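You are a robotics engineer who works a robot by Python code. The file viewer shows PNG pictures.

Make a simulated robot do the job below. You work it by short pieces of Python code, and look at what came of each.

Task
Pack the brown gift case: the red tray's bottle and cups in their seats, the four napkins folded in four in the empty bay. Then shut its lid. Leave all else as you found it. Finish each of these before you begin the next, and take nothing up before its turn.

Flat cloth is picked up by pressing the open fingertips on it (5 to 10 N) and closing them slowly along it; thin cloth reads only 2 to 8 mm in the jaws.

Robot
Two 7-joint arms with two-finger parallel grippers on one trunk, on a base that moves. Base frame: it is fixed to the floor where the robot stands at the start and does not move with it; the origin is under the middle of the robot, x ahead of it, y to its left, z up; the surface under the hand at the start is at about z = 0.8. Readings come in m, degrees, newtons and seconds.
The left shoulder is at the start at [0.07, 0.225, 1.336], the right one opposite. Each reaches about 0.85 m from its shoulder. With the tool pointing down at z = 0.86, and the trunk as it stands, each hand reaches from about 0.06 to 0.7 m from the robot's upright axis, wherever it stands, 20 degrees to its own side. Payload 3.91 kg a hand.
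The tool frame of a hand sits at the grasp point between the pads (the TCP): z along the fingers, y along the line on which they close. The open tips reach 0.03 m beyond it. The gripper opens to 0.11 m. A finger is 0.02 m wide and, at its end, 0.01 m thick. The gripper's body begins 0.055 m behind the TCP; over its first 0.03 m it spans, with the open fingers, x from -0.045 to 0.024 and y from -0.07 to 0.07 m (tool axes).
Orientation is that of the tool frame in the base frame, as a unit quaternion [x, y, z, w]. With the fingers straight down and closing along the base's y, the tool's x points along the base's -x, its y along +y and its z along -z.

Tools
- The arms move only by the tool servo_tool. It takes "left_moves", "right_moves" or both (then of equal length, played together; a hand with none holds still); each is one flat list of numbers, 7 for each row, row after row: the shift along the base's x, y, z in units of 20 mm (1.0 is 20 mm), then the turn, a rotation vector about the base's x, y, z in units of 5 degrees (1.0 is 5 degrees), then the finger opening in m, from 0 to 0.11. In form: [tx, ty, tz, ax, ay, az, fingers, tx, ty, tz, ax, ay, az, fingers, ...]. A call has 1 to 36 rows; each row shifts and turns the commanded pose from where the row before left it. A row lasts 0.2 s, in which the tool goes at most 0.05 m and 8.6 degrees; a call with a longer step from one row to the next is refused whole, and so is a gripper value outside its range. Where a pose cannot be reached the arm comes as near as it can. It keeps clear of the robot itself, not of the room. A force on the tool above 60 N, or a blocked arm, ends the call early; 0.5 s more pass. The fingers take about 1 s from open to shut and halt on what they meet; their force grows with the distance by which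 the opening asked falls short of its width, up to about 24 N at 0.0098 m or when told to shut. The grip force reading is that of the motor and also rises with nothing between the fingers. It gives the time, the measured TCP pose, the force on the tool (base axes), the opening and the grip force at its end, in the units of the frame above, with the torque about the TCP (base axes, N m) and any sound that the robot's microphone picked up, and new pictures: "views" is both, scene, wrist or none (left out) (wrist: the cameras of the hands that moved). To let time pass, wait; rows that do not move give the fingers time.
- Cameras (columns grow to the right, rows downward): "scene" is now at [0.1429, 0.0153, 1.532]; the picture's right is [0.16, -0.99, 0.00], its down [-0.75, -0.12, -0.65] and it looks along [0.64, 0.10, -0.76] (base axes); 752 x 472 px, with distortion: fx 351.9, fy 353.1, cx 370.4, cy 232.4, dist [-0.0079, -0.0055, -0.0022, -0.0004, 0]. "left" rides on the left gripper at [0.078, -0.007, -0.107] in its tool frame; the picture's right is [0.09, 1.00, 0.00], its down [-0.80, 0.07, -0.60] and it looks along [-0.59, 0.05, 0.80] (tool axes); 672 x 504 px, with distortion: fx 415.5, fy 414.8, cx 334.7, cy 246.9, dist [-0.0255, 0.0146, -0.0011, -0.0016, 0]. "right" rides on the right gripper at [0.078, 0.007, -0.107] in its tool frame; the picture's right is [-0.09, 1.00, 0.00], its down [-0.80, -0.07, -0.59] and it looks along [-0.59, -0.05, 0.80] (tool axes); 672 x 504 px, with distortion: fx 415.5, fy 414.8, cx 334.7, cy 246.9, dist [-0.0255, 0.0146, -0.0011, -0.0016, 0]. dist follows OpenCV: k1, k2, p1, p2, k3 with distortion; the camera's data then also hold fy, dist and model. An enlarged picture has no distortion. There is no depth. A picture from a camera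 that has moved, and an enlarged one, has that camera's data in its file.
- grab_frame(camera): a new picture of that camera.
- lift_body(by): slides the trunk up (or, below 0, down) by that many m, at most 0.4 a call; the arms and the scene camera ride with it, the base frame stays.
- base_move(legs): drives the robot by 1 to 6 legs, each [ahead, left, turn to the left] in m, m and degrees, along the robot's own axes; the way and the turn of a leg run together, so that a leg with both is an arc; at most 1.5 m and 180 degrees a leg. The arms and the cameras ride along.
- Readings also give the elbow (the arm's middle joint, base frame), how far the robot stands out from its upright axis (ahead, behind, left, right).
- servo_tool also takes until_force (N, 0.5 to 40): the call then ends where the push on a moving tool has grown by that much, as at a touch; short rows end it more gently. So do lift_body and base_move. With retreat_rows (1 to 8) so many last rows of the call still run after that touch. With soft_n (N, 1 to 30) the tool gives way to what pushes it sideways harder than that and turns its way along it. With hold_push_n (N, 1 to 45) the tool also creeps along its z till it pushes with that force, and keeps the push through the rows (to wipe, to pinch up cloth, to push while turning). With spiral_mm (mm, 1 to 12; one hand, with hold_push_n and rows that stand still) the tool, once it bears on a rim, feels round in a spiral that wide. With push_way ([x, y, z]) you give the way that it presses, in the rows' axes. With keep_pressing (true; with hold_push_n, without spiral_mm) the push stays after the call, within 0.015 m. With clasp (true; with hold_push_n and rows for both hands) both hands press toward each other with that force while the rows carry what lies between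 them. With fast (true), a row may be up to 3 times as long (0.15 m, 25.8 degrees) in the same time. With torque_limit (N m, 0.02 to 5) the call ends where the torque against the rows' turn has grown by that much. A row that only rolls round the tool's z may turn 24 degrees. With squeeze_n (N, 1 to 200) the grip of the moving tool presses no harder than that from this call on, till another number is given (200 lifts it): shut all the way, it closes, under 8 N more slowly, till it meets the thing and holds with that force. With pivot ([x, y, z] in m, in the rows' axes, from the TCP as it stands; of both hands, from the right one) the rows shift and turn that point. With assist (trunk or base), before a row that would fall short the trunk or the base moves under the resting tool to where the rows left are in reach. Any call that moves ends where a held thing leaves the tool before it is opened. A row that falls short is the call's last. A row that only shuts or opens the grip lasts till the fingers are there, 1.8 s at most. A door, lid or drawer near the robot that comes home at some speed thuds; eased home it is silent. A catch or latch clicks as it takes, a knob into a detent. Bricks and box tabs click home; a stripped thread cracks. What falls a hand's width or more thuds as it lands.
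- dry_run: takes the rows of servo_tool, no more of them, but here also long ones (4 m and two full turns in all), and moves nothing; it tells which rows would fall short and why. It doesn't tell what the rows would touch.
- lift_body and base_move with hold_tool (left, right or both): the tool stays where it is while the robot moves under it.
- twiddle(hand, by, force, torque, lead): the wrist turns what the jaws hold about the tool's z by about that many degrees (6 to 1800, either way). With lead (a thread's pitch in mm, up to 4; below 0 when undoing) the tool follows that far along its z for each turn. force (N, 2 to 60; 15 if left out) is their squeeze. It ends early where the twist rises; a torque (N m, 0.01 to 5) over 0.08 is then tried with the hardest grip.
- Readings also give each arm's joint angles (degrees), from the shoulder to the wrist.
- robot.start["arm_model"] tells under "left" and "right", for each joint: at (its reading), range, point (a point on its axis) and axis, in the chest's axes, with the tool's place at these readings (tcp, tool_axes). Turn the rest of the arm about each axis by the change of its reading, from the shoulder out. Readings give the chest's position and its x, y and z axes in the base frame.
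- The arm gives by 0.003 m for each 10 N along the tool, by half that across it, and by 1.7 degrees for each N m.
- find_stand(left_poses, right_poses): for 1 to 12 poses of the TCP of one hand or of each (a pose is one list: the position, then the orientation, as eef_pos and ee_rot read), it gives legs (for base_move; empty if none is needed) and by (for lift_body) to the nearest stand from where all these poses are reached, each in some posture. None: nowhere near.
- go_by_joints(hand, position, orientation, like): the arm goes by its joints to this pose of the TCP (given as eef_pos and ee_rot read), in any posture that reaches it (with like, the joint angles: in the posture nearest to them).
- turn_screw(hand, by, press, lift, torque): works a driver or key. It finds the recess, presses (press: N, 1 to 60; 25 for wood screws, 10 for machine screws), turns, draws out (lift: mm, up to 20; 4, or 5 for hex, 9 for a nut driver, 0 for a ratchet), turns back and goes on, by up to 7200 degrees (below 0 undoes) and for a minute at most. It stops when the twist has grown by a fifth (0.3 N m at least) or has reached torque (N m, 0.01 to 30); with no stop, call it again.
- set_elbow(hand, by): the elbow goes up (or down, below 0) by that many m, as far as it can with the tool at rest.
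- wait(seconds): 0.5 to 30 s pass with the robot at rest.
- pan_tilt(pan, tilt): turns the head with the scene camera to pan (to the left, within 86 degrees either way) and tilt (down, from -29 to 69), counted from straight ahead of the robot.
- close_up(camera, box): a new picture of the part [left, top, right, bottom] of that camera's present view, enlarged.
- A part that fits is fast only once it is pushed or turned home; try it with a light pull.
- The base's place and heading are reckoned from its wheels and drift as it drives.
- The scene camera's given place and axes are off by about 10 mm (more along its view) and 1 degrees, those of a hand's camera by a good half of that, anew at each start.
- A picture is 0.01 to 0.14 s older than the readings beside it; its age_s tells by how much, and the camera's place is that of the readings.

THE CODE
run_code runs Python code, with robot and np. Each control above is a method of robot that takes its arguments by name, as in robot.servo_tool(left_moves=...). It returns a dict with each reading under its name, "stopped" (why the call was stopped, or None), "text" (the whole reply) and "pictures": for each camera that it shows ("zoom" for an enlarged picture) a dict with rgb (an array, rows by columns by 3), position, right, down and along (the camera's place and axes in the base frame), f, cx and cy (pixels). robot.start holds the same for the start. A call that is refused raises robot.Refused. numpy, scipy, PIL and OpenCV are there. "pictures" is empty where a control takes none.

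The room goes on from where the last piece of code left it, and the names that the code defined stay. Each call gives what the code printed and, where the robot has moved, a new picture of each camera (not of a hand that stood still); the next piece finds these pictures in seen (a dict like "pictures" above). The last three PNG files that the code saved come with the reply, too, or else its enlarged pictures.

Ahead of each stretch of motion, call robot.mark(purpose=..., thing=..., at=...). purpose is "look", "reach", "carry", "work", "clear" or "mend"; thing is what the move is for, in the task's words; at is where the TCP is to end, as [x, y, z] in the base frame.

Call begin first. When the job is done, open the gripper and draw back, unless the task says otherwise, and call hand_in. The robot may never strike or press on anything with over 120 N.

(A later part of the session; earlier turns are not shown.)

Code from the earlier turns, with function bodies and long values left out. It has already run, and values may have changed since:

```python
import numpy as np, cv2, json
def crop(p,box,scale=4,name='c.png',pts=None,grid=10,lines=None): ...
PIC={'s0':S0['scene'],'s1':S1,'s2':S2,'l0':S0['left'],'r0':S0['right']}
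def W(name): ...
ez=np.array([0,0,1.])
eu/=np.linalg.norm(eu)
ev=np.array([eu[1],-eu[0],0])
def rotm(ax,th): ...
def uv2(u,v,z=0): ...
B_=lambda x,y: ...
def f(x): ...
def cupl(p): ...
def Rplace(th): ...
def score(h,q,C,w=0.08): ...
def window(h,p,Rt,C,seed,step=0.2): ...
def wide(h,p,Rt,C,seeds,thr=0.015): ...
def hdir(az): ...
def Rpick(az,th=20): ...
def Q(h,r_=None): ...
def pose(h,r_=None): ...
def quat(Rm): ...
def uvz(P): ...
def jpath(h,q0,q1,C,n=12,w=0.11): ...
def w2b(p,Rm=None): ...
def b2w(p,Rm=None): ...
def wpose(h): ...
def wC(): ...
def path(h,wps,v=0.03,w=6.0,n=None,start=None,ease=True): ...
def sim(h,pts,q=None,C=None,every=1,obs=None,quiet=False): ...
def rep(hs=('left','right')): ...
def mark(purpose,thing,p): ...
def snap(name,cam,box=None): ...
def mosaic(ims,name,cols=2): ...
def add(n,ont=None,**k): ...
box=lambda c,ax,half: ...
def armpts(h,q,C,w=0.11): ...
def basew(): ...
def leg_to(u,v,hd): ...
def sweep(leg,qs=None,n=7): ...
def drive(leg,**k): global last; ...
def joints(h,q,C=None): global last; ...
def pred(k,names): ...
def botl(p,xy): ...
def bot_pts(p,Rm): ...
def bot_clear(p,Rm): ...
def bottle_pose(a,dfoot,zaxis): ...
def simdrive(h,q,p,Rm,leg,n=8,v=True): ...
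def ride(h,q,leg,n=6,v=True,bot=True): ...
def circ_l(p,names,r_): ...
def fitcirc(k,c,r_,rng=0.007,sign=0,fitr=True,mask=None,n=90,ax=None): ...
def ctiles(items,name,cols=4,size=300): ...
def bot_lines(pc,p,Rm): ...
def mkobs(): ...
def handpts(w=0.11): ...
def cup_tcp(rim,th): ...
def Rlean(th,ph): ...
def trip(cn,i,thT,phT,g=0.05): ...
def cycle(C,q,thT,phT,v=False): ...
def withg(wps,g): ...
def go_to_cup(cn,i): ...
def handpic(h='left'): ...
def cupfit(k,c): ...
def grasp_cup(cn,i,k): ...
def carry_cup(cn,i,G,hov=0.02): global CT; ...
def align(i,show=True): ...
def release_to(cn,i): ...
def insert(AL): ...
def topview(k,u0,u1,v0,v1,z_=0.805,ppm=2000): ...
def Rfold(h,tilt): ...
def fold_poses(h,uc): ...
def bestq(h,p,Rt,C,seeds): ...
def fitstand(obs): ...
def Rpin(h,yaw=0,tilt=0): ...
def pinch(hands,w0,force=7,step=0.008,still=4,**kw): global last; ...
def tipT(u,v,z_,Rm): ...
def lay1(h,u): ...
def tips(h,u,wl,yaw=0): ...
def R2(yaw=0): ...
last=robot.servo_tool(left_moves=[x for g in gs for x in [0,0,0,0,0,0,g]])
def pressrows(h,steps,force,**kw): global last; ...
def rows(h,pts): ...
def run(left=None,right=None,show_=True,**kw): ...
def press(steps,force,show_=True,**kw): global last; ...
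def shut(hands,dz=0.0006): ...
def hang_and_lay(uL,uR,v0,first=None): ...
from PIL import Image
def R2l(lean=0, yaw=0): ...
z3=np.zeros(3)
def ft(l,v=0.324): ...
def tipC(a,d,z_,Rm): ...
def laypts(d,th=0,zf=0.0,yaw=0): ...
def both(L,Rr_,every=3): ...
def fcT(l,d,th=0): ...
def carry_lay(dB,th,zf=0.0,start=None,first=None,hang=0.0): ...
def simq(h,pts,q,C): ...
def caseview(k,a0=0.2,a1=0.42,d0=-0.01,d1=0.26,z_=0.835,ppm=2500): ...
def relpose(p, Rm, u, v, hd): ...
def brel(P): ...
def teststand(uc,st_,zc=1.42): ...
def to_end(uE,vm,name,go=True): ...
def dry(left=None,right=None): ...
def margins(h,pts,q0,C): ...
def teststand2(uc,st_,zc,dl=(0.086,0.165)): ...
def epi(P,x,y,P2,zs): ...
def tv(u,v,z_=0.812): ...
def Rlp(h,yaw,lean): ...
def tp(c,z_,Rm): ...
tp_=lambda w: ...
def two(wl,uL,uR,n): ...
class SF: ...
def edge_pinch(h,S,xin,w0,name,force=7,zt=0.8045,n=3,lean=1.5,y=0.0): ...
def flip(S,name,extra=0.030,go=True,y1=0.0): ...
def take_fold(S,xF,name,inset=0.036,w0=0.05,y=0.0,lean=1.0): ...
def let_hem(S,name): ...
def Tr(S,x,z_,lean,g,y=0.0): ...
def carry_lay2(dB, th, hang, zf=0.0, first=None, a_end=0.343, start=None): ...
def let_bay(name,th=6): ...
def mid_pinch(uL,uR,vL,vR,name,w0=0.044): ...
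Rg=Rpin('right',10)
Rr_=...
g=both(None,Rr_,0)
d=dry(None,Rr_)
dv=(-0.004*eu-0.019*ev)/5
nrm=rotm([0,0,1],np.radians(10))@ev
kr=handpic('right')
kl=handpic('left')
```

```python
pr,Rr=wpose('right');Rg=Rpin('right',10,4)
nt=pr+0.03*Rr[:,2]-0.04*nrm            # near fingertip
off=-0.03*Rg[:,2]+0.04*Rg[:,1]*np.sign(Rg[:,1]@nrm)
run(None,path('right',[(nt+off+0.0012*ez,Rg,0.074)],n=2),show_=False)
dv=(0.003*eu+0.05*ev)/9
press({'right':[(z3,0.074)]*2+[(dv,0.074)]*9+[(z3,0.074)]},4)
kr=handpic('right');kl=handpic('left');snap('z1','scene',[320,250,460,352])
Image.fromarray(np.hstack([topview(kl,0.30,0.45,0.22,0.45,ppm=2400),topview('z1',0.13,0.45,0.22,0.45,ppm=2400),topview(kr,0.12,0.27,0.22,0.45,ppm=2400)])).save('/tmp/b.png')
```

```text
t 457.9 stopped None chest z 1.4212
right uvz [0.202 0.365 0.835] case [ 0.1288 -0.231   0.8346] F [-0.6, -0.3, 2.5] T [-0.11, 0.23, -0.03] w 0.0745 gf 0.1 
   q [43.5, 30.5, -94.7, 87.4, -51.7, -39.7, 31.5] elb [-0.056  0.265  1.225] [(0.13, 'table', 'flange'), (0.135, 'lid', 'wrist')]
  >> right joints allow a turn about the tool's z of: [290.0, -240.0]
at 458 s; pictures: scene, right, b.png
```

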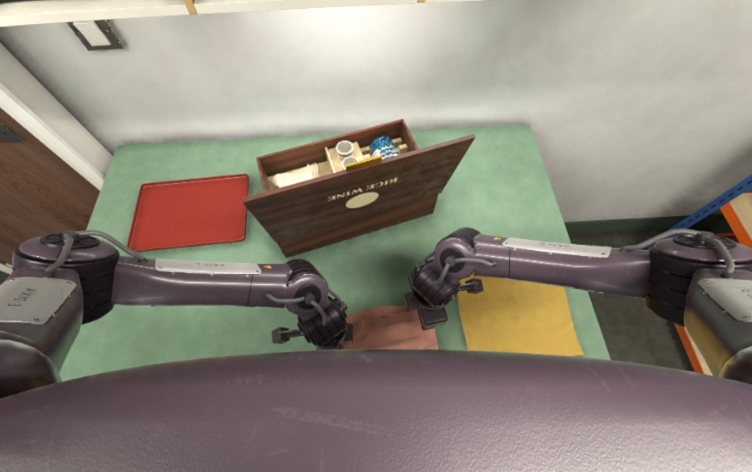

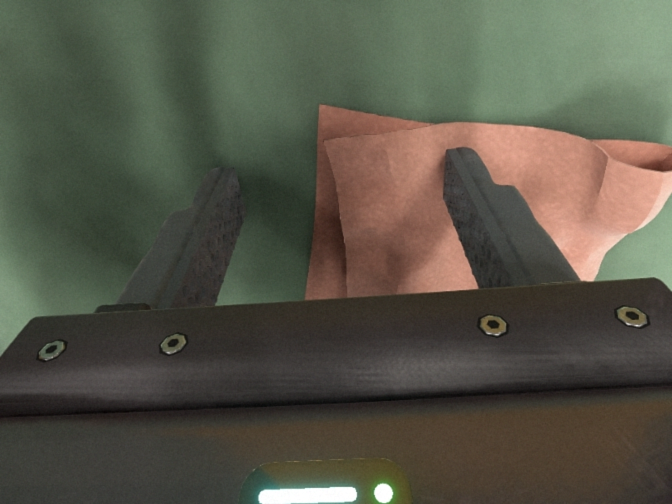

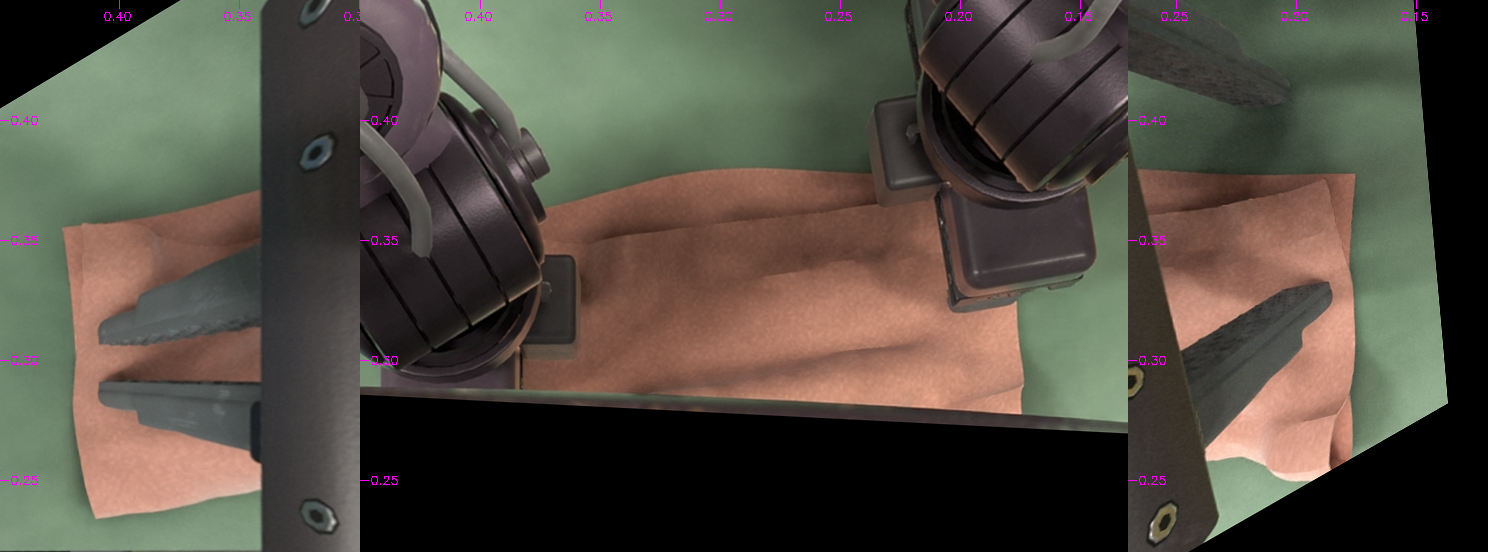

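```python
S=SF((0.418,0.296),(0.176,0.316));print(S.len,S.yaw)
w0=0.05;xin=S.len-0.035
pl,Rl=wpose('left');pr,Rr=wpose('right')
Rr_=path('right',[(pr+0.035*ez,Rr,0.07),(uv2(0.30,0.33,0.895),R2l(-6,-35),0.055),S.T(xin+w0/2-0.003,0.846,0,w0),S.T(xin+w0/2,0.816,1.5,w0)],n=19)
L=path('left',[(pl+0.04*ez+0.005*eu,Rl,0.02),(uv2(0.52,0.295,0.91),R2l(8,45),0.04),(uv2(0.615,0.29,0.915),R2l(10,5),0.05)],n=17)
g=both(L,Rr_,0);d=dry(L,Rr_);a=simq('left',L,Q('left'),wC());b=simq('right',Rr_,Q('right'),wC());print(g,d,a[1:],b[1:]);assert g>0.04 and d.startswith('every') and min(a[2][0],b[2][0])>0.03
mark('reach','pink napkin',Rr_[-1][0]);run(L,Rr_)
kl=handpic('left');kr=handpic('right');snap('z1','scene',[310,260,460,352])
Image.fromarray(np.hstack([topview(kr,0.31,0.47,0.22,0.40,ppm=3000),topview('z1',0.15,0.45,0.22,0.40,ppm=3000)])).save('/tmp/b.png')
```

```text
0.2428250398949828 4.724451697170895
0.10492745619134913 every row is in reach (np.float64(0.0), (0.082, 'lid', 'fore'), (0.013, 'table', 'hand'), array([  47,   32, -127,   98,  -58,  -41,  -60]), array([  69,   80, -103,  120,  -28,  -16,   63])) (np.float64(0.0), (0.103, 'lid', 'wrist'), (0.011, 'table', 'hand'), array([  44,  -11, -111,   65,  -67,  -40,  -21]), array([ 53,  33, -92,  97, -55, -31,  37]))
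t 462.7 stopped None chest z 1.4209
left uvz [0.616 0.29  0.915] case [ 0.5478 -0.192   0.9148] F [0.0, 0.0, -0.7] T [-0.05, -0.01, -0.04] w 0.05 gf 0.0 
   q [66.2, 81.1, -124.1, 117.0, -31.2, -17.8, -60.0] elb [0.828 0.179 1.385] [(0.182, 'lid', 'wrist'), (0.209, 'table', 'flange')]
right uvz [0.409 0.297 0.847] case [ 0.3469 -0.2405  0.8469] F [0.9, -0.6, 0.1] T [0.01, 0.21, -0.03] w 0.0514 gf 0.2 
   q [50.1, -9.5, -110.9, 67.4, -62.8, -31.3, -20.9] elb [0.144 0.311 1.228] [(0.111, 'lid', 'wrist'), (0.132, 'tab', 'fore')]
  >> left joints allow a turn about the tool's z of: [110.0, -230.0]
  >> right joints allow a turn about the tool's z of: [330.0, -70.0]
   err mm [-0.1  0.8 -0.2] deg [0.4 0.1 0.2]
   err mm [0.6 0.2 0.9] deg [0.6 0.1 0. ]
at 463 s; pictures: scene, right, left, b.png
```

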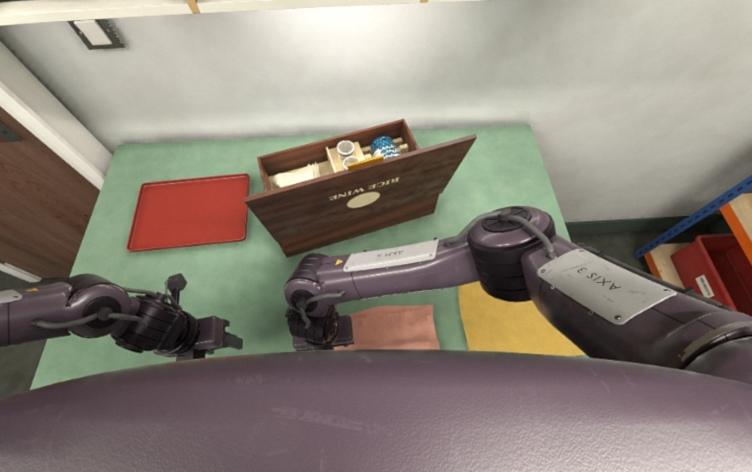

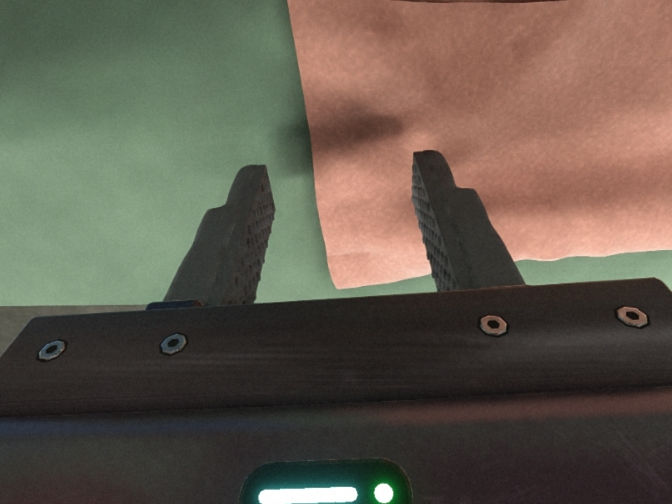

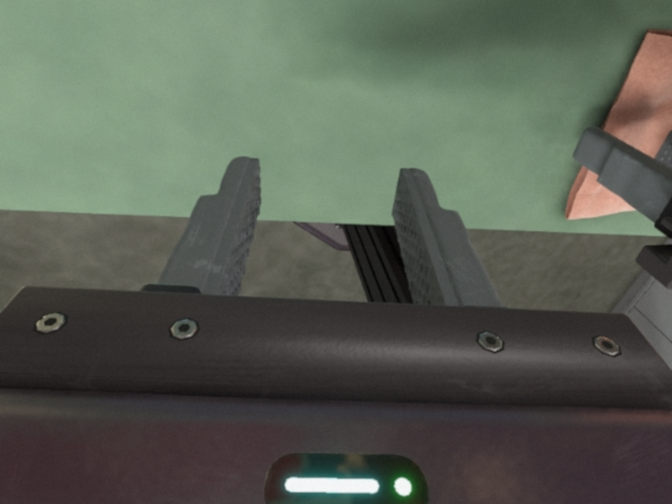

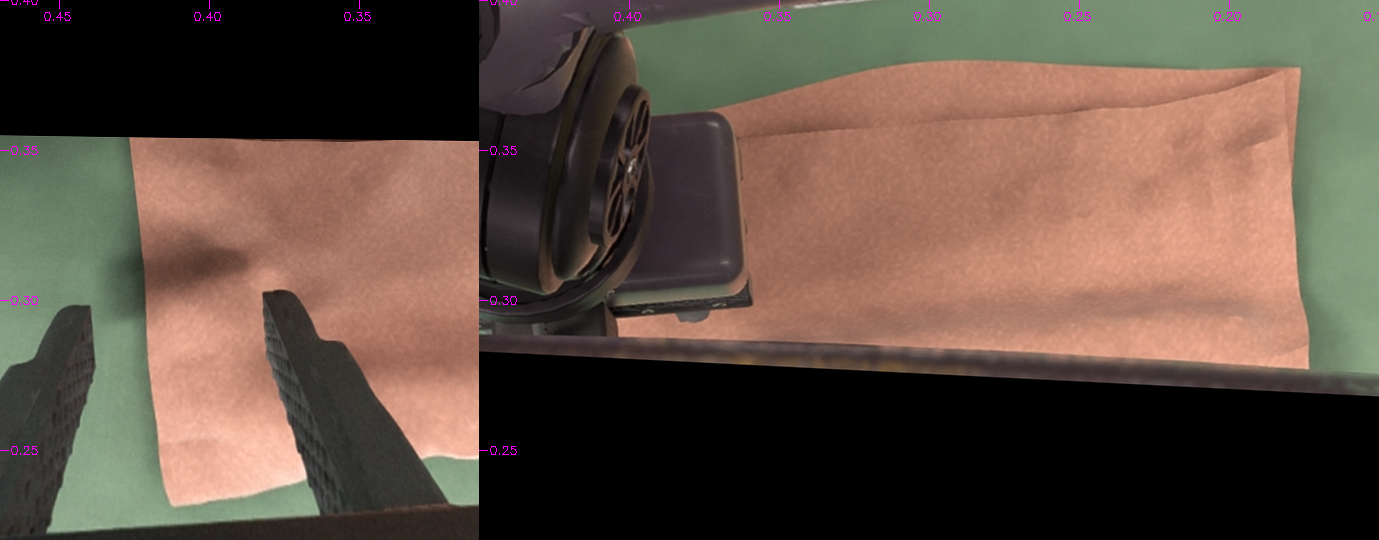

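```python
k1=edge_pinch('right',S,xin,w0,'pink napkin')
k2=handpic('right');snap('z2','left',[500,10,672,240])
mosaic([crop(PIC[k1],(200,0,480,300),1.6,None),crop(PIC[k2],(200,0,480,300),1.6,None),PIC['z2']['rgb'][:,100:560]],'/tmp/a.png',cols=3)
```

```text
t 467.8 stopped None chest z 1.4209
right uvz [0.39  0.297 0.832] case [ 0.3287 -0.2456  0.8318] F [1.0, -1.2, -0.9] T [0.04, 0.1, -0.04] w 0.0028 gf 24.1 
   q [49.5, -7.4, -112.8, 68.0, -60.3, -32.1, -22.2] elb [0.133 0.31  1.224] [(0.121, 'lid', 'wrist'), (0.127, 'table', 'flange')]
  >> right joints allow a turn about the tool's z of: [330.0, -80.0]
   err mm [-1.3 -2.6  0.2] deg [-0.3 -0.3  0. ]
cell 460 506
at 468 s; pictures: scene, right, a.png
```

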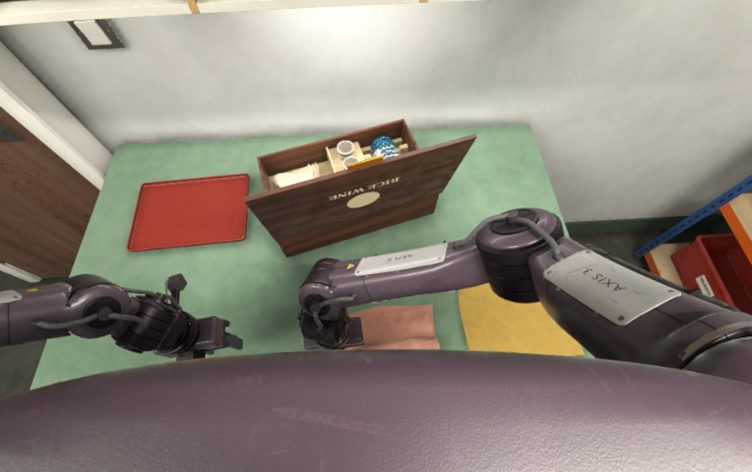

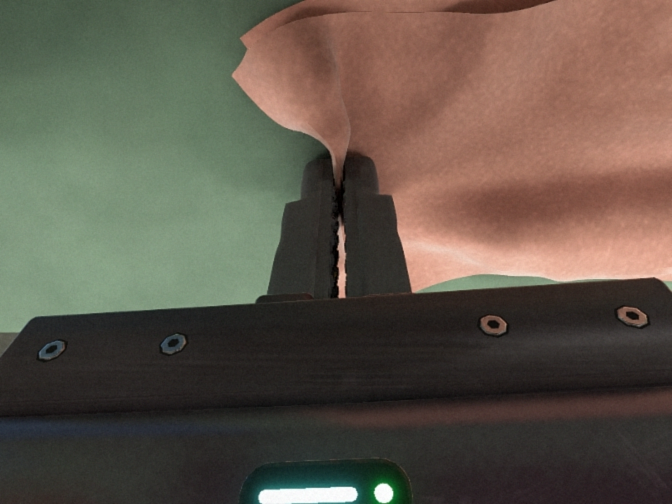

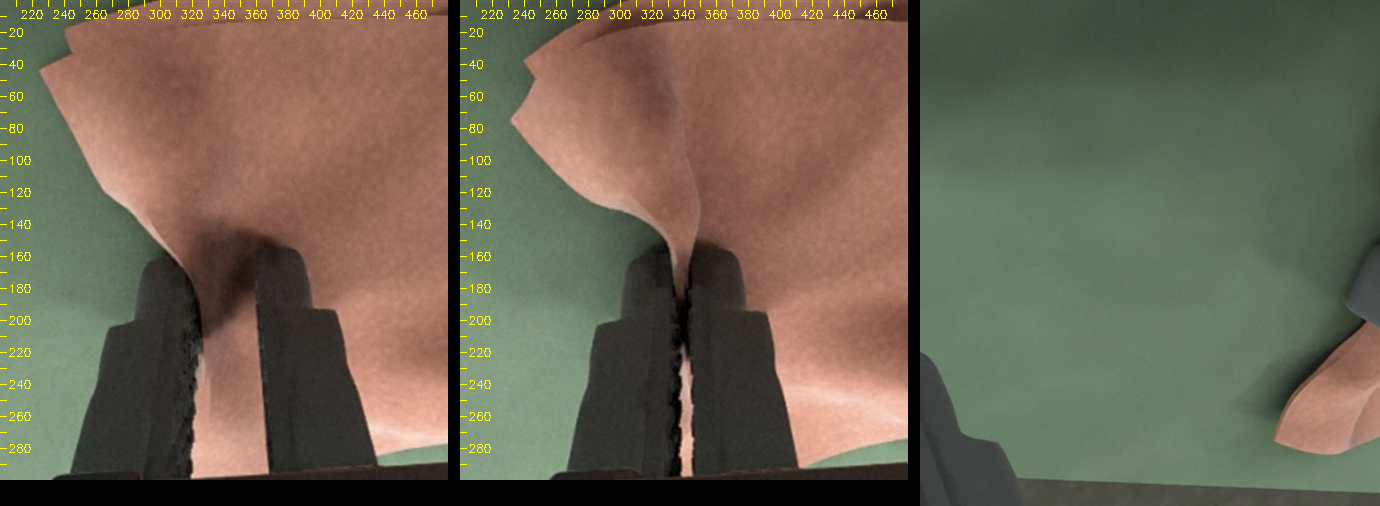

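```python
def flip_path(S,extra=0.028,y1=0.0):
    p,Rm=wpose('right');t=p+0.03*Rm[:,2];x0=S.x(t);y0=float((t-S.ER)@S.n);D=x0-extra
    sh=[(0.03,0.826,-3),(0.19,0.863,-14),(0.40,0.879,-25),(0.62,0.877,-36),(0.84,0.856,-46),(1.0,0.827,-50)]
    P=path('right',[S.T(x0-s*D,0.803+(z_-0.803)*min(1,D/0.19) if 0.1<s<0.9 else z_,le,0.0,y0+(y1-y0)*s) for s,z_,le in sh],n=17)
    r_=simq('right',P[1:],Q('right'),wC());d=dry(None,P);print(round(x0,3),r_[1:],d)
    assert r_[2][0]>0.02 and r_[3][0]>0.005 and d.startswith('every')
    return P
FP=flip_path(S)
mark('work','pink napkin',FP[-1][0]);run(None,FP[:5])
```

```text
0.214 (np.float64(0.0), (0.091, 'table', 'flange'), (0.017, 'table', 'hand'), array([  48,   -2, -116,   76,  -59,  -31,  -66]), array([  58,   49, -110,  105,  -10,   25,  -22])) every row is in reach
t 469.4 stopped None chest z 1.4209
right uvz [0.35  0.302 0.889] case [ 0.2887 -0.2521  0.889 ] F [0.3, 0.6, -0.5] T [-0.09, 0.0, 0.02] w 0.0028 gf 23.4 
   q [56.2, 15.4, -110.0, 95.3, -48.4, -29.3, -27.9] elb [0.014 0.325 1.252] [(0.134, 'lid', 'wrist'), (0.134, 'tab', 'wrist')]
  >> right joints allow a turn about the tool's z of: [350.0, -170.0]
   err mm [ 1.2  0.5 -0.8] deg [ 0.2  0.3 -0.3]
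at 469 s; pictures: scene, right
```

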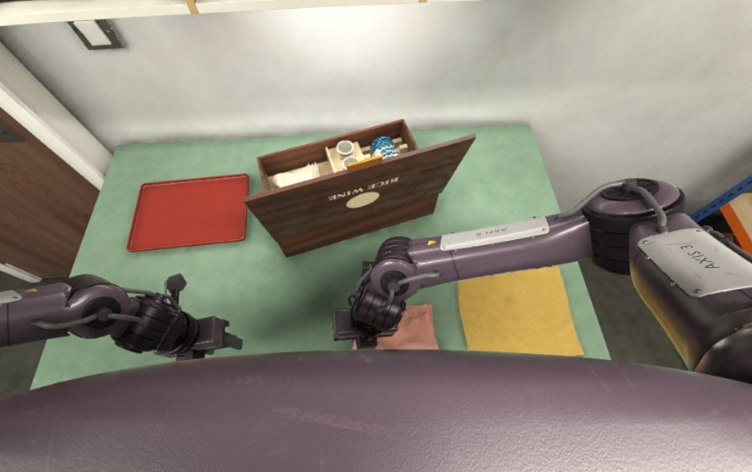

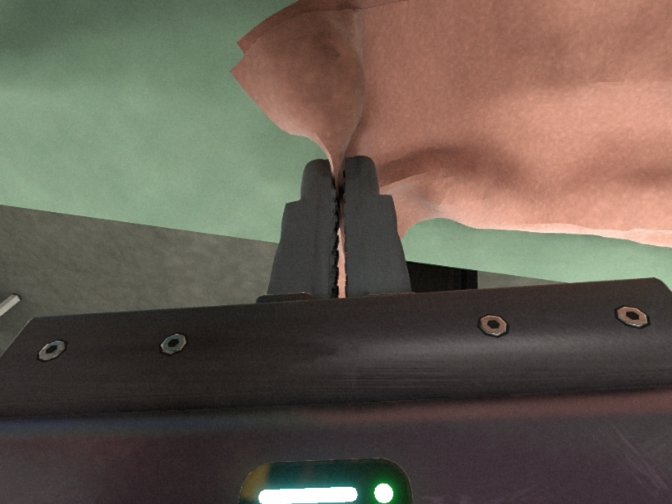

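```python
run(None,FP[5:])
snap('z1','scene',[350,270,470,352])
mosaic([topview('z1',0.13,0.36,0.24,0.42,z_=0.812,ppm=4000)],'/tmp/b.png',cols=1)
```

```text
t 472.3 stopped None chest z 1.4209
right uvz [0.18  0.315 0.847] case [ 0.1214 -0.2858  0.8469] F [0.8, 2.0, 1.0] T [-0.08, -0.02, -0.08] w 0.0028 gf 23.6 
   q [47.2, 49.1, -114.7, 85.9, -10.3, 23.5, -67.7] elb [-0.134  0.225  1.272] [(0.093, 'table', 'flange'), (0.246, 'lid', 'wrist')]
  >> right joints allow a turn about the tool's z of: [290.0, -120.0]
   err mm [-1.4 -0.7  0.6] deg [-0.3 -0.4  0. ]
cell 919 720
at 472 s; pictures: scene, right, b.png
```

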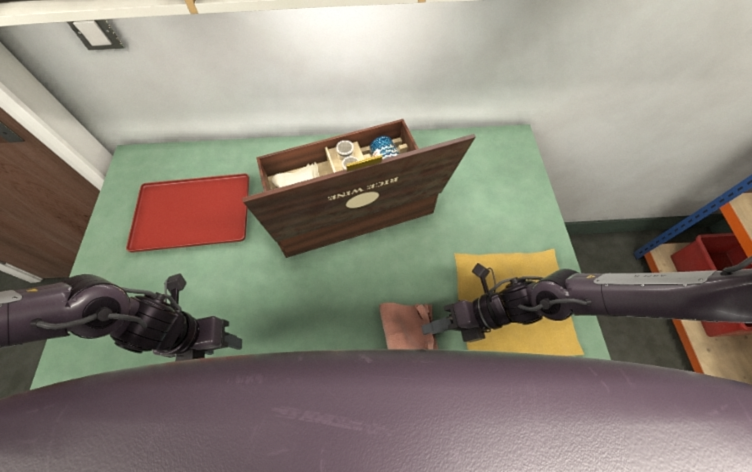

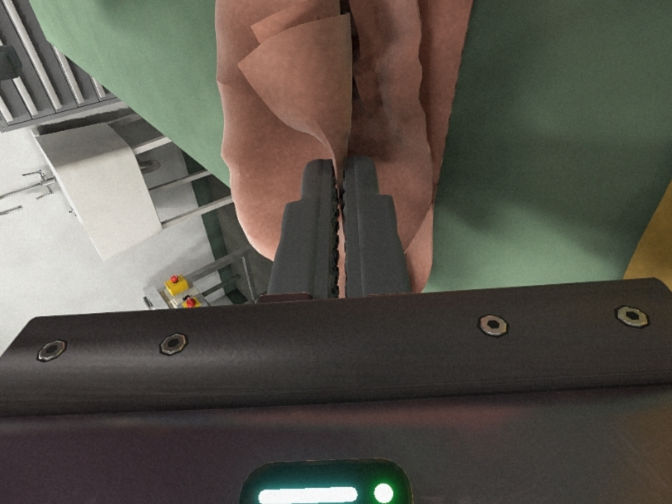

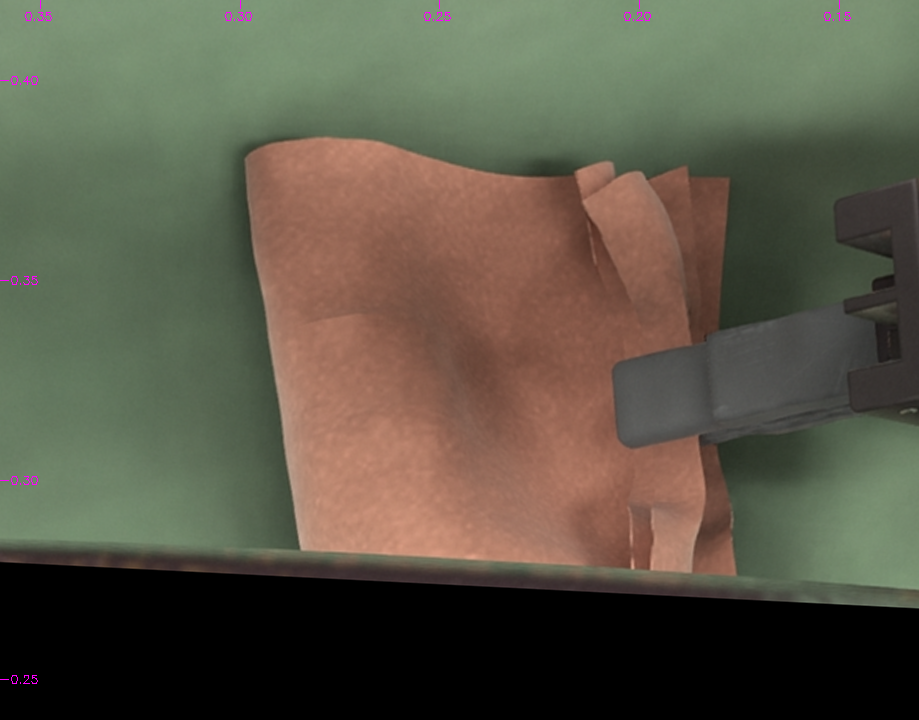

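```python
k0,k1=take_fold(S,0.113,'pink napkin',inset=0.037,y=0.004)
k2=handpic('left');mosaic([PIC[k0],PIC[k1]],'/tmp/b.png')
```

```text
0.026386416871952145 every row is in reach (np.float64(0.0), (0.083, 'lid', 'wrist'), (0.003, 'table', 'hand'), array([  53,    6, -124,   80,  -63,  -34,  -58]), array([  66,   79, -109,  119,  -32,  -19,   -5]))
t 484.4 stopped None chest z 1.4213
left uvz [0.259 0.313 0.833] case [ 0.1982 -0.2659  0.8332] F [0.8, 0.2, 0.2] T [-0.01, 0.23, -0.02] w 0.008 gf 9.5 
   q [51.9, 3.5, -112.0, 76.7, -55.6, -31.7, -12.0] elb [0.525 0.342 1.23 ] [(0.089, 'lid', 'fore'), (0.114, 'tab', 'fore')]
  >> left joints allow a turn about the tool's z of: [190.0, -340.0]
   err mm [-0.2 -0.5  0.1] deg [-0.1 -0.3 -0.2]
cell 672 504
at 484 s; pictures: scene, left, b.png
```

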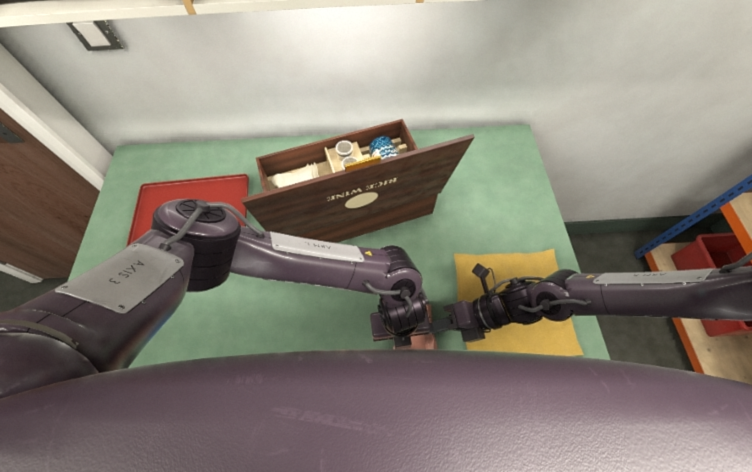

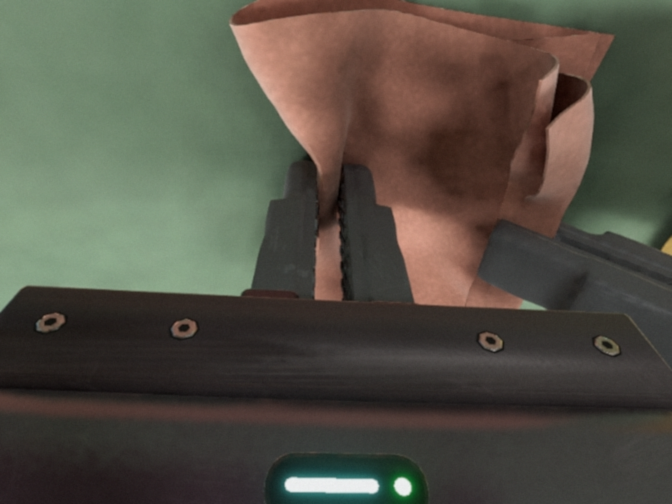

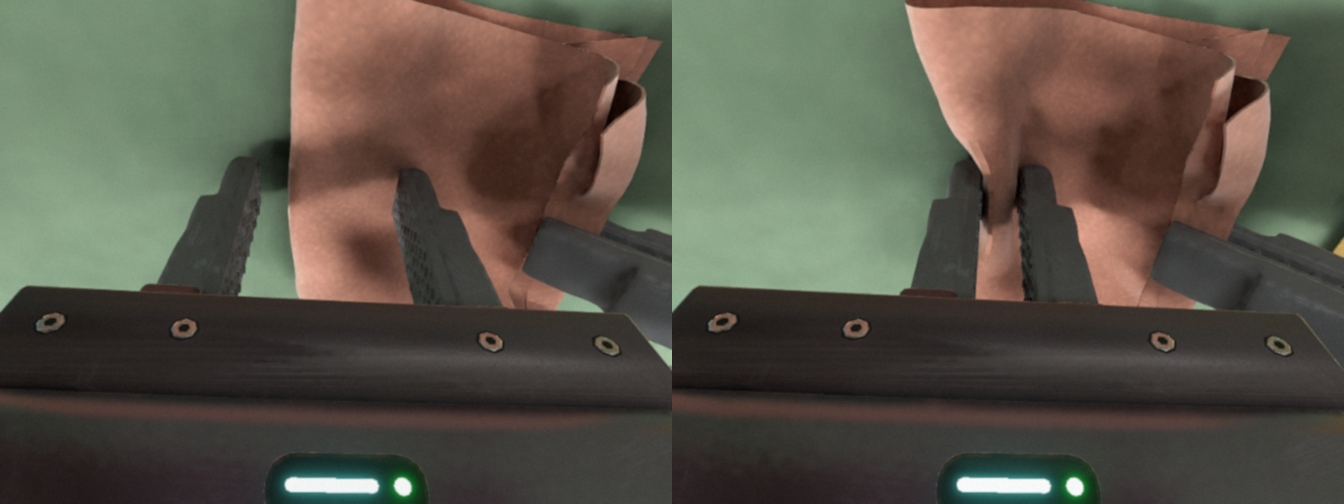

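```python
import inspect
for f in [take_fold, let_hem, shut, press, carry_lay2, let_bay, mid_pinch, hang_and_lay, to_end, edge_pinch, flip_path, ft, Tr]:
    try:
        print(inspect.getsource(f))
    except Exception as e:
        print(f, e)
```

```text
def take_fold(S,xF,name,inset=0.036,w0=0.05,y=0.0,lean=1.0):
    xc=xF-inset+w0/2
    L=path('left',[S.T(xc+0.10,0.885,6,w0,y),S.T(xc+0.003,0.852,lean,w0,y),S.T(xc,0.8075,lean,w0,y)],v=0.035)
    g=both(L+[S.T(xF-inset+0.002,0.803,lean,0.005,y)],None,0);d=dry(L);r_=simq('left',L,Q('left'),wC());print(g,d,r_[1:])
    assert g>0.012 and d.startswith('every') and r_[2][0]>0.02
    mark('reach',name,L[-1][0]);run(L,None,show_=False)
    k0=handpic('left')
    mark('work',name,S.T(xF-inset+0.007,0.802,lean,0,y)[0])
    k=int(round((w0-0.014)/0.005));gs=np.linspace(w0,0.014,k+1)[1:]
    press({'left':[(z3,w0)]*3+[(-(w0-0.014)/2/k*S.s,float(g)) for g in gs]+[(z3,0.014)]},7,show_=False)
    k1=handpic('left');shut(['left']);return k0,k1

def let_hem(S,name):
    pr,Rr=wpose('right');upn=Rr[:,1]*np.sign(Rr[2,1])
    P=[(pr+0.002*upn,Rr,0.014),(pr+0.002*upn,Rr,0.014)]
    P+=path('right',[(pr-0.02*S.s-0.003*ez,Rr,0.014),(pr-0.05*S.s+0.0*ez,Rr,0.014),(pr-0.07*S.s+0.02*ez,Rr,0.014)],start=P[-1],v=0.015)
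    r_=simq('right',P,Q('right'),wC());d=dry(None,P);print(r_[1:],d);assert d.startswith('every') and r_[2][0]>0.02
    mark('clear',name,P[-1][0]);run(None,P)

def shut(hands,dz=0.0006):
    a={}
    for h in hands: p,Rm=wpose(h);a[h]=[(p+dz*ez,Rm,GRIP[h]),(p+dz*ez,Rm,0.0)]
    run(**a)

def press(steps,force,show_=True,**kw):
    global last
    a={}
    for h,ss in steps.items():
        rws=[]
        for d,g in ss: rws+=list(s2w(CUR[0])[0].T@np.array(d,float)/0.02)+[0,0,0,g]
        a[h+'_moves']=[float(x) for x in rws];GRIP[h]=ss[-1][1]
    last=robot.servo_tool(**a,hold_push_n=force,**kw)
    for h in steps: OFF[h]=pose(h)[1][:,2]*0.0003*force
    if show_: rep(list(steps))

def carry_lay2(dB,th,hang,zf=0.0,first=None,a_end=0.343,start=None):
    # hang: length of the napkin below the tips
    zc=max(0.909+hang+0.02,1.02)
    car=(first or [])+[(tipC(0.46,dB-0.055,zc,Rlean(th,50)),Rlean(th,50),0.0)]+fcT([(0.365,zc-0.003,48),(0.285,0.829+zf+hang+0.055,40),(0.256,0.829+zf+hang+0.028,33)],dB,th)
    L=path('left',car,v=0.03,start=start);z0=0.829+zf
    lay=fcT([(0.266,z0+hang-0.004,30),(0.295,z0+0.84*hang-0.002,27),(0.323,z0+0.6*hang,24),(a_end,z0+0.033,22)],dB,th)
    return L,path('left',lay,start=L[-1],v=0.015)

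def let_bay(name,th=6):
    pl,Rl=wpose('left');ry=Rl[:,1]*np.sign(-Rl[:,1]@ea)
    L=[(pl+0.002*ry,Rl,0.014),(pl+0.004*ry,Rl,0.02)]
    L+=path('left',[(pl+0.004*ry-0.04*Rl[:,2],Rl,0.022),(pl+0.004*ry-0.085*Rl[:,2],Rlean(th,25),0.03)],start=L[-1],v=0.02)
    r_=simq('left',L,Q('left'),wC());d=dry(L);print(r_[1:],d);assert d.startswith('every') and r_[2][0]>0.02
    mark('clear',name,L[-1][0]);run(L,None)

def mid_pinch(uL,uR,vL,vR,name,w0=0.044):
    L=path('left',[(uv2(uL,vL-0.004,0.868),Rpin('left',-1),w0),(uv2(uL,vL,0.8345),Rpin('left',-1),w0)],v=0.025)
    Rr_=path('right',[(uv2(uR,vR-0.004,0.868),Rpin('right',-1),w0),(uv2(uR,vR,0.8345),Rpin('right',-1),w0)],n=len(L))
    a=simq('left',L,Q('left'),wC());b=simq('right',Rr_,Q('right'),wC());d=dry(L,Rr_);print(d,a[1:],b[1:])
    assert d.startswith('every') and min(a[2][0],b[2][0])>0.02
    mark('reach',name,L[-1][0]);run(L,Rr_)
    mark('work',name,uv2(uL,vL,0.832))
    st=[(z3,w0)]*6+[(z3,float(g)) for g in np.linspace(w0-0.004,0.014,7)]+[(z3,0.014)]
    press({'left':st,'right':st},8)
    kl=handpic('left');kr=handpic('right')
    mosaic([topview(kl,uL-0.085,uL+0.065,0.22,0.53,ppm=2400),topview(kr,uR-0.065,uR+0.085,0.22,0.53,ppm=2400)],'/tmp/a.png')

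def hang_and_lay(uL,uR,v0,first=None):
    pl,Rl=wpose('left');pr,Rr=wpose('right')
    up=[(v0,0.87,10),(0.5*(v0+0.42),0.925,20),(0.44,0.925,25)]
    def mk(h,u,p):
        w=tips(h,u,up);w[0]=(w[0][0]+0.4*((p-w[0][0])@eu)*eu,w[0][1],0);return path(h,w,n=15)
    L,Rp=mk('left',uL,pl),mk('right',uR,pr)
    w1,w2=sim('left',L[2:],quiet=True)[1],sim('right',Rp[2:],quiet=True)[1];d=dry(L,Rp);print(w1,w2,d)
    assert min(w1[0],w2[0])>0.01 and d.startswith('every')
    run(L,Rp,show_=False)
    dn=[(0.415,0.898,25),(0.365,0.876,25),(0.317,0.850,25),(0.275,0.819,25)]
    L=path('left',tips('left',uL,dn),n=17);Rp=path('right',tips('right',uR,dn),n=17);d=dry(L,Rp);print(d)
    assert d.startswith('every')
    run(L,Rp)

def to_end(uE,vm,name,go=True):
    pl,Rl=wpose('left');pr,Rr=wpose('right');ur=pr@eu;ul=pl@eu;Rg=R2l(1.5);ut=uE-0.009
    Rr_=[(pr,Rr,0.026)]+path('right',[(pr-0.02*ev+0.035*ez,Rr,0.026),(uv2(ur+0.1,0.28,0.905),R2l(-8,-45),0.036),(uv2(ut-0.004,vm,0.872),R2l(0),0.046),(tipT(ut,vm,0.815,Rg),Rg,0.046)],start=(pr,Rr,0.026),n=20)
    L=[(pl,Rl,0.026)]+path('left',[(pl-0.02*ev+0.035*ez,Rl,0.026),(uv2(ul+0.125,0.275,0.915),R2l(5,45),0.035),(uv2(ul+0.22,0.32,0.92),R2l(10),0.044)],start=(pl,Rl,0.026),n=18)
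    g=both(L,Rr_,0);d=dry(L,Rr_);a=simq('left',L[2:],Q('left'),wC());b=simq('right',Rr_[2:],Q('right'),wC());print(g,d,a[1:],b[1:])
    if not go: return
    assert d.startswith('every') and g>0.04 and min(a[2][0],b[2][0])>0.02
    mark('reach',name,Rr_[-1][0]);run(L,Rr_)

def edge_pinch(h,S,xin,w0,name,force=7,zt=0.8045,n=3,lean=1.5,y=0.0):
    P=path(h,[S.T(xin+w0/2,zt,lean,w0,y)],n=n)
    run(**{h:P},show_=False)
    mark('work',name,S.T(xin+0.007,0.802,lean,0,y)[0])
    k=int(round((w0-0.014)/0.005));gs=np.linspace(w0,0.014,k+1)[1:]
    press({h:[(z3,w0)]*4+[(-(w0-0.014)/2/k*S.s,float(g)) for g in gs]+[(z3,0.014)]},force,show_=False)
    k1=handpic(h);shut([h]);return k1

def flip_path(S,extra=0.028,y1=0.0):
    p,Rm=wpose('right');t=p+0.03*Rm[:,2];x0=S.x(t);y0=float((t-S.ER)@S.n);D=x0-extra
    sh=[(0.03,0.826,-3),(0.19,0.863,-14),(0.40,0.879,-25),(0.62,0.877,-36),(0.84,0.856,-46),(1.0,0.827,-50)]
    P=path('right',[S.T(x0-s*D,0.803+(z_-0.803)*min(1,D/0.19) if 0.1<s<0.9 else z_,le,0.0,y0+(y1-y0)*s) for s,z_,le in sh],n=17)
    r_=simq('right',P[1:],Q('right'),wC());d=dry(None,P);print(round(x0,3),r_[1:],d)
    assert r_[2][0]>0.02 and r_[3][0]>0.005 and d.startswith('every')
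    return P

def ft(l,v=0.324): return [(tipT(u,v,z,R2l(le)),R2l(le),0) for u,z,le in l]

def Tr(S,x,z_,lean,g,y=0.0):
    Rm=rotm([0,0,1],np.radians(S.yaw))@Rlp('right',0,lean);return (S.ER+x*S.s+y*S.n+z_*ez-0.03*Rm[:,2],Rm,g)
at 484 s; pictures: none, as the robot has not moved
```

```python
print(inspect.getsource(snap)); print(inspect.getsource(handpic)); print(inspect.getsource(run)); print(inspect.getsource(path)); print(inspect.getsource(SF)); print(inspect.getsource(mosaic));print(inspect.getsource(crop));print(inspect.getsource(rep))
print(last['text'][:1500])
kl=handpic('left');kr=handpic('right')
```

```text
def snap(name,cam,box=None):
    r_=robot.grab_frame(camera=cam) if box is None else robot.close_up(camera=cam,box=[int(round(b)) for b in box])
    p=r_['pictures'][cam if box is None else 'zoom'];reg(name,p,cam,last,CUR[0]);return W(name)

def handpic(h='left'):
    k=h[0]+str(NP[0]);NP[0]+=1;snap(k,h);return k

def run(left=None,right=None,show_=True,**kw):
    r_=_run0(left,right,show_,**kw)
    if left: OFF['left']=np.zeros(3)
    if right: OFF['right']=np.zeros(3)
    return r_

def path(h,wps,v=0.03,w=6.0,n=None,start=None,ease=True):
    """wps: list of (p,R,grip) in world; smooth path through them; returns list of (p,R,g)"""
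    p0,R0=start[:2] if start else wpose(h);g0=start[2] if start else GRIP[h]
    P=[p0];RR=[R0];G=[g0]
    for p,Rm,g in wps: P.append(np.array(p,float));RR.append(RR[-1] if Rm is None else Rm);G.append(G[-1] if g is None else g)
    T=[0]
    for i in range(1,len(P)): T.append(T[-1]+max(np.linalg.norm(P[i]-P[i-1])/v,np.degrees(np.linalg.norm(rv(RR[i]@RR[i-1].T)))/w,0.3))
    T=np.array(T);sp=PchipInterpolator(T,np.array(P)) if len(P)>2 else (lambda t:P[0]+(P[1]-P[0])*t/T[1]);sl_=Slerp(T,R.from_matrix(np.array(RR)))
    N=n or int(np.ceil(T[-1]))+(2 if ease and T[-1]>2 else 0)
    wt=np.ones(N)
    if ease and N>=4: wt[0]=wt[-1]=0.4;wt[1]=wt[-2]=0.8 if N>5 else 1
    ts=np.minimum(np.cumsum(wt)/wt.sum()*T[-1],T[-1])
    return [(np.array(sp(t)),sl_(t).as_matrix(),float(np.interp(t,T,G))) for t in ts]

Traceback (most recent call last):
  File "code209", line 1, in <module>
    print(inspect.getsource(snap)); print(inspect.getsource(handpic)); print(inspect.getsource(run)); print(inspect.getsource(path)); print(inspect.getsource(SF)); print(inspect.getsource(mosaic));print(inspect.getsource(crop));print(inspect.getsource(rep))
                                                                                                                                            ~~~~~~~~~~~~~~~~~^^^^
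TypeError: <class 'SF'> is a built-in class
at 484 s; pictures: none, as the robot has not moved
```

```python
print(last['text'][:1800])
kl=handpic('left');kr=handpic('right')
from PIL import Image
snap('s484','scene')
Image.fromarray(W(kl)['rgb']).save('/tmp/a.png');Image.fromarray(W(kr)['rgb']).save('/tmp/b.png');Image.fromarray(W('s484')['rgb']).save('/tmp/c.png')
```

```text
time: 484.4
left_eef_pos: [0.3895, 0.1198, 0.8332]
left_ee_rot: [0.988, -0.152, 0.001, 0.011]
left_wrist_force: [0.8, 0.2, 0.2]
left_wrist_torque: [-0.01, 0.23, -0.02]
left_width: 0.008
left_grip_force: 9.5
left_joint angles: [51.9, 3.5, -112.0, 76.7, -55.6, -31.7, -12.0]
left_elbow: [0.516, 0.355, 1.23]
right_eef_pos: [0.3611, 0.044, 0.8469]
right_ee_rot: [0.897, -0.134, 0.067, -0.416]
right_wrist_force: [-0.2, 2.4, 0.0]
right_wrist_torque: [0.04, -0.17, -0.14]
right_width: 0.0028
right_grip_force: 24.3
right_joint angles: [48.4, 48.7, -116.6, 85.9, -9.0, 23.6, -66.7]
right_elbow: [0.165, -0.213, 1.274]
left joints allow a turn about the tool's z of: [190.0, -340.0]
trunk travel left (down, up): [-0.917, 0.023]
robot x, y, heading: [0.1498, 0.2766, -25.1]
stands out: [0.41, 0.26, 0.3, 0.52]
chest position: [0.1512, 0.2749, 1.4213]
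chest axes: [[0.9071, -0.421, -0.0032], [0.421, 0.9071, 0.0014], [0.0023, -0.0026, 1.0]]
head pan, tilt: [-0.1, 62.0]
at 484 s; pictures: a.png, b.png, c.png
```

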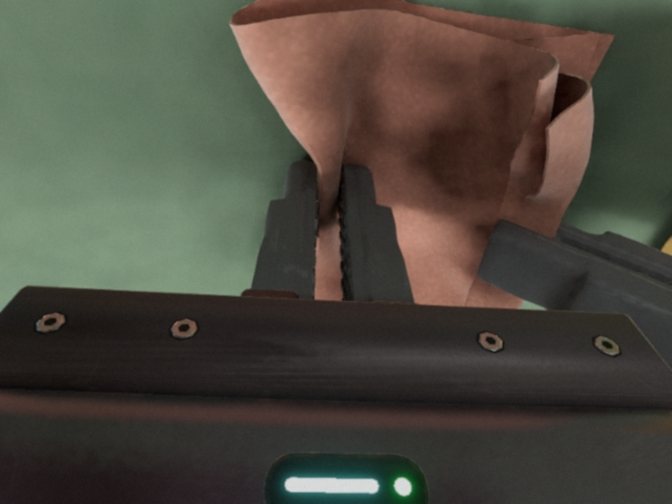

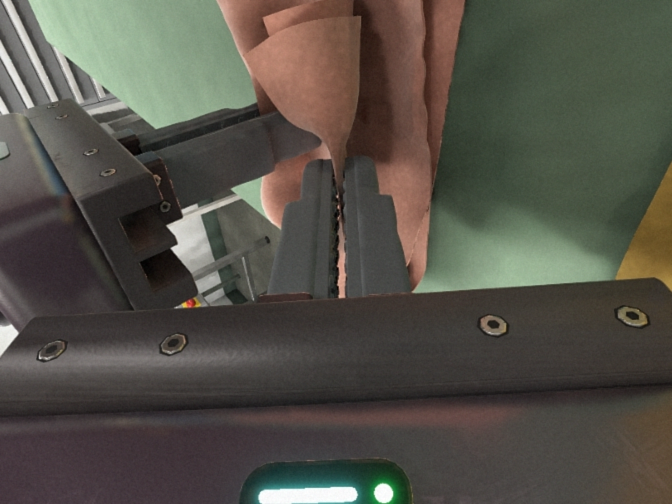

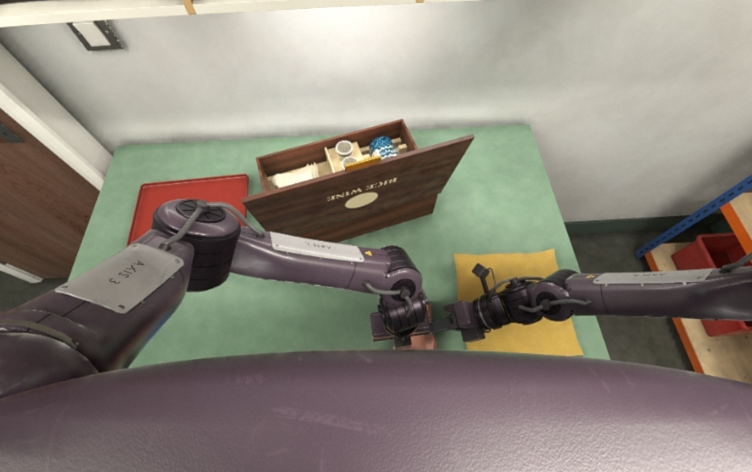

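```python
snap('z1','left',[220,0,640,315]);Image.fromarray(W('z1')['rgb']).save('/tmp/a.png')
snap('z2','left',[260,130,420,310]);Image.fromarray(W('z2')['rgb']).save('/tmp/b.png')
snap('z3','right',[200,0,480,320]);Image.fromarray(W('z3')['rgb']).save('/tmp/c.png')
```

```text
at 484 s; pictures: a.png, b.png, c.png
```

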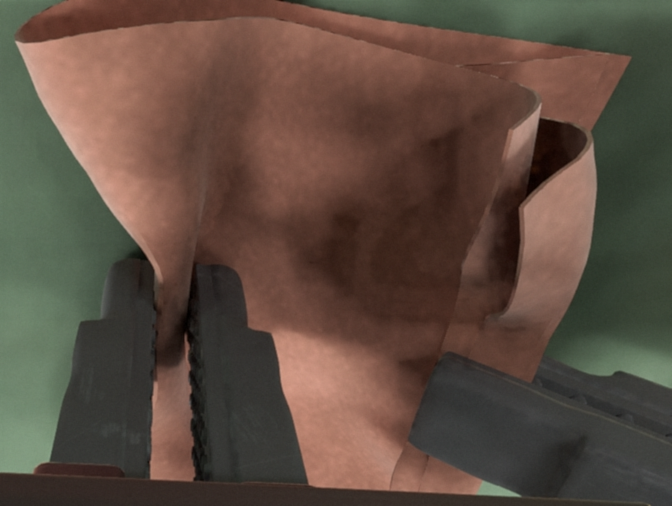

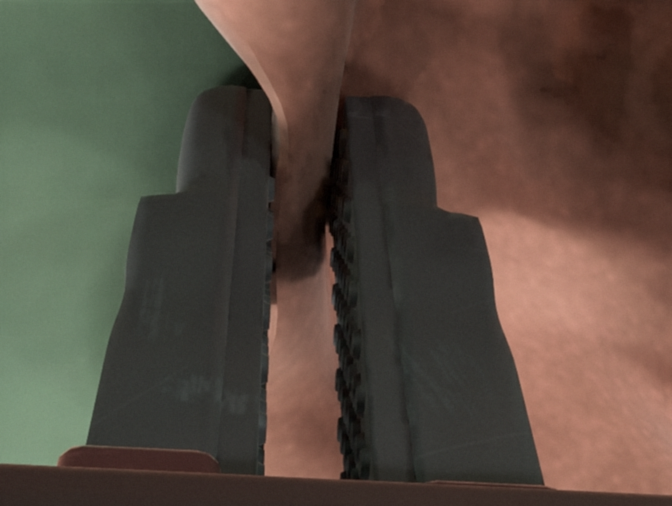

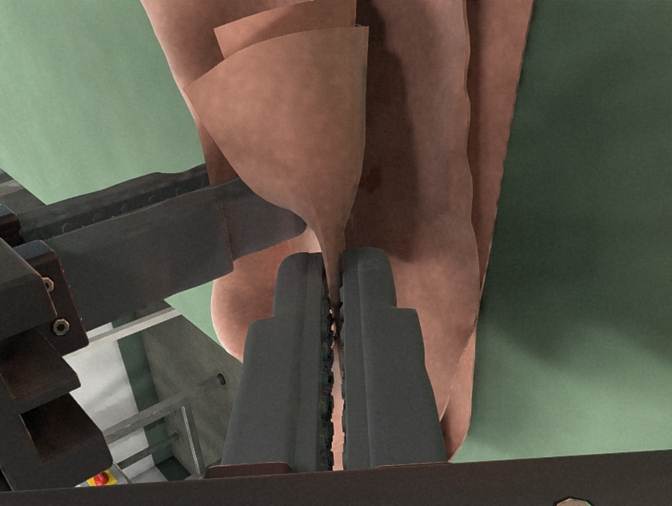

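```python
pl,Rl=wpose('left')
mark('work','pink napkin',pl+0.002*ez)
run([(pl+0.002*ez,Rl,0.0),(pl+0.002*ez,Rl,0.0),(pl+0.002*ez,Rl,0.0)],None)
snap('z2','left',[220,0,640,315]);Image.fromarray(W('z2')['rgb']).save('/tmp/b.png')
```

```text
t 485.1 stopped None chest z 1.4213
left uvz [0.259 0.313 0.835] case [ 0.1983 -0.266   0.835 ] F [0.8, -0.1, 0.1] T [0.02, 0.23, 0.02] w 0.0073 gf 6.9 
   q [52.1, 3.6, -111.8, 77.1, -55.8, -31.8, -11.7] elb [0.526 0.343 1.231] [(0.089, 'lid', 'fore'), (0.113, 'tab', 'fore')]
  >> left_mean force: [0.84, 0.03, 0.15]
  >> right_mean force: [-0.2, 2.41, 0.02]
  >> left joints allow a turn about the tool's z of: [190.0, -340.0]
   err mm [ 0.   0.1 -0.2] deg [0. 0. 0.]
at 485 s; pictures: scene, b.png
```

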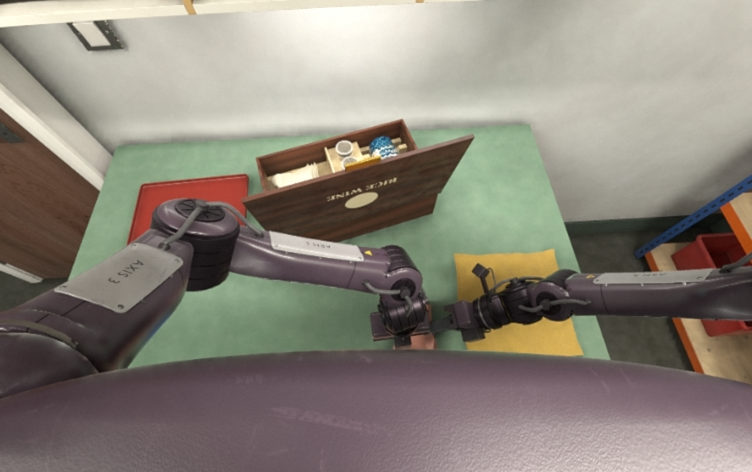

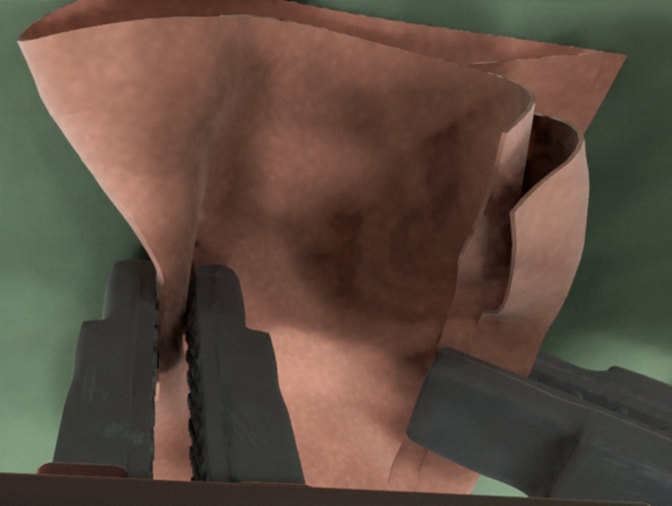

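```python
pl,Rl=wpose('left')
run([(pl,Rl,0.0)]*4,None,squeeze_n=200)
```

```text
t 486.0 stopped None chest z 1.4213
left uvz [0.259 0.313 0.835] case [ 0.1983 -0.266   0.8349] F [0.8, -0.1, 0.2] T [0.01, 0.24, 0.02] w 0.0073 gf 7.6 
   q [52.1, 3.6, -111.9, 77.1, -55.8, -31.8, -11.8] elb [0.526 0.343 1.231] [(0.089, 'lid', 'fore'), (0.113, 'tab', 'fore')]
  >> left_mean force: [0.8, -0.04, 0.15]
  >> right_mean force: [-0.19, 2.41, 0.02]
  >> left joints allow a turn about the tool's z of: [190.0, -340.0]
   err mm [ 0.   0.  -0.1] deg [0. 0. 0.]
at 486 s; pictures: scene
```

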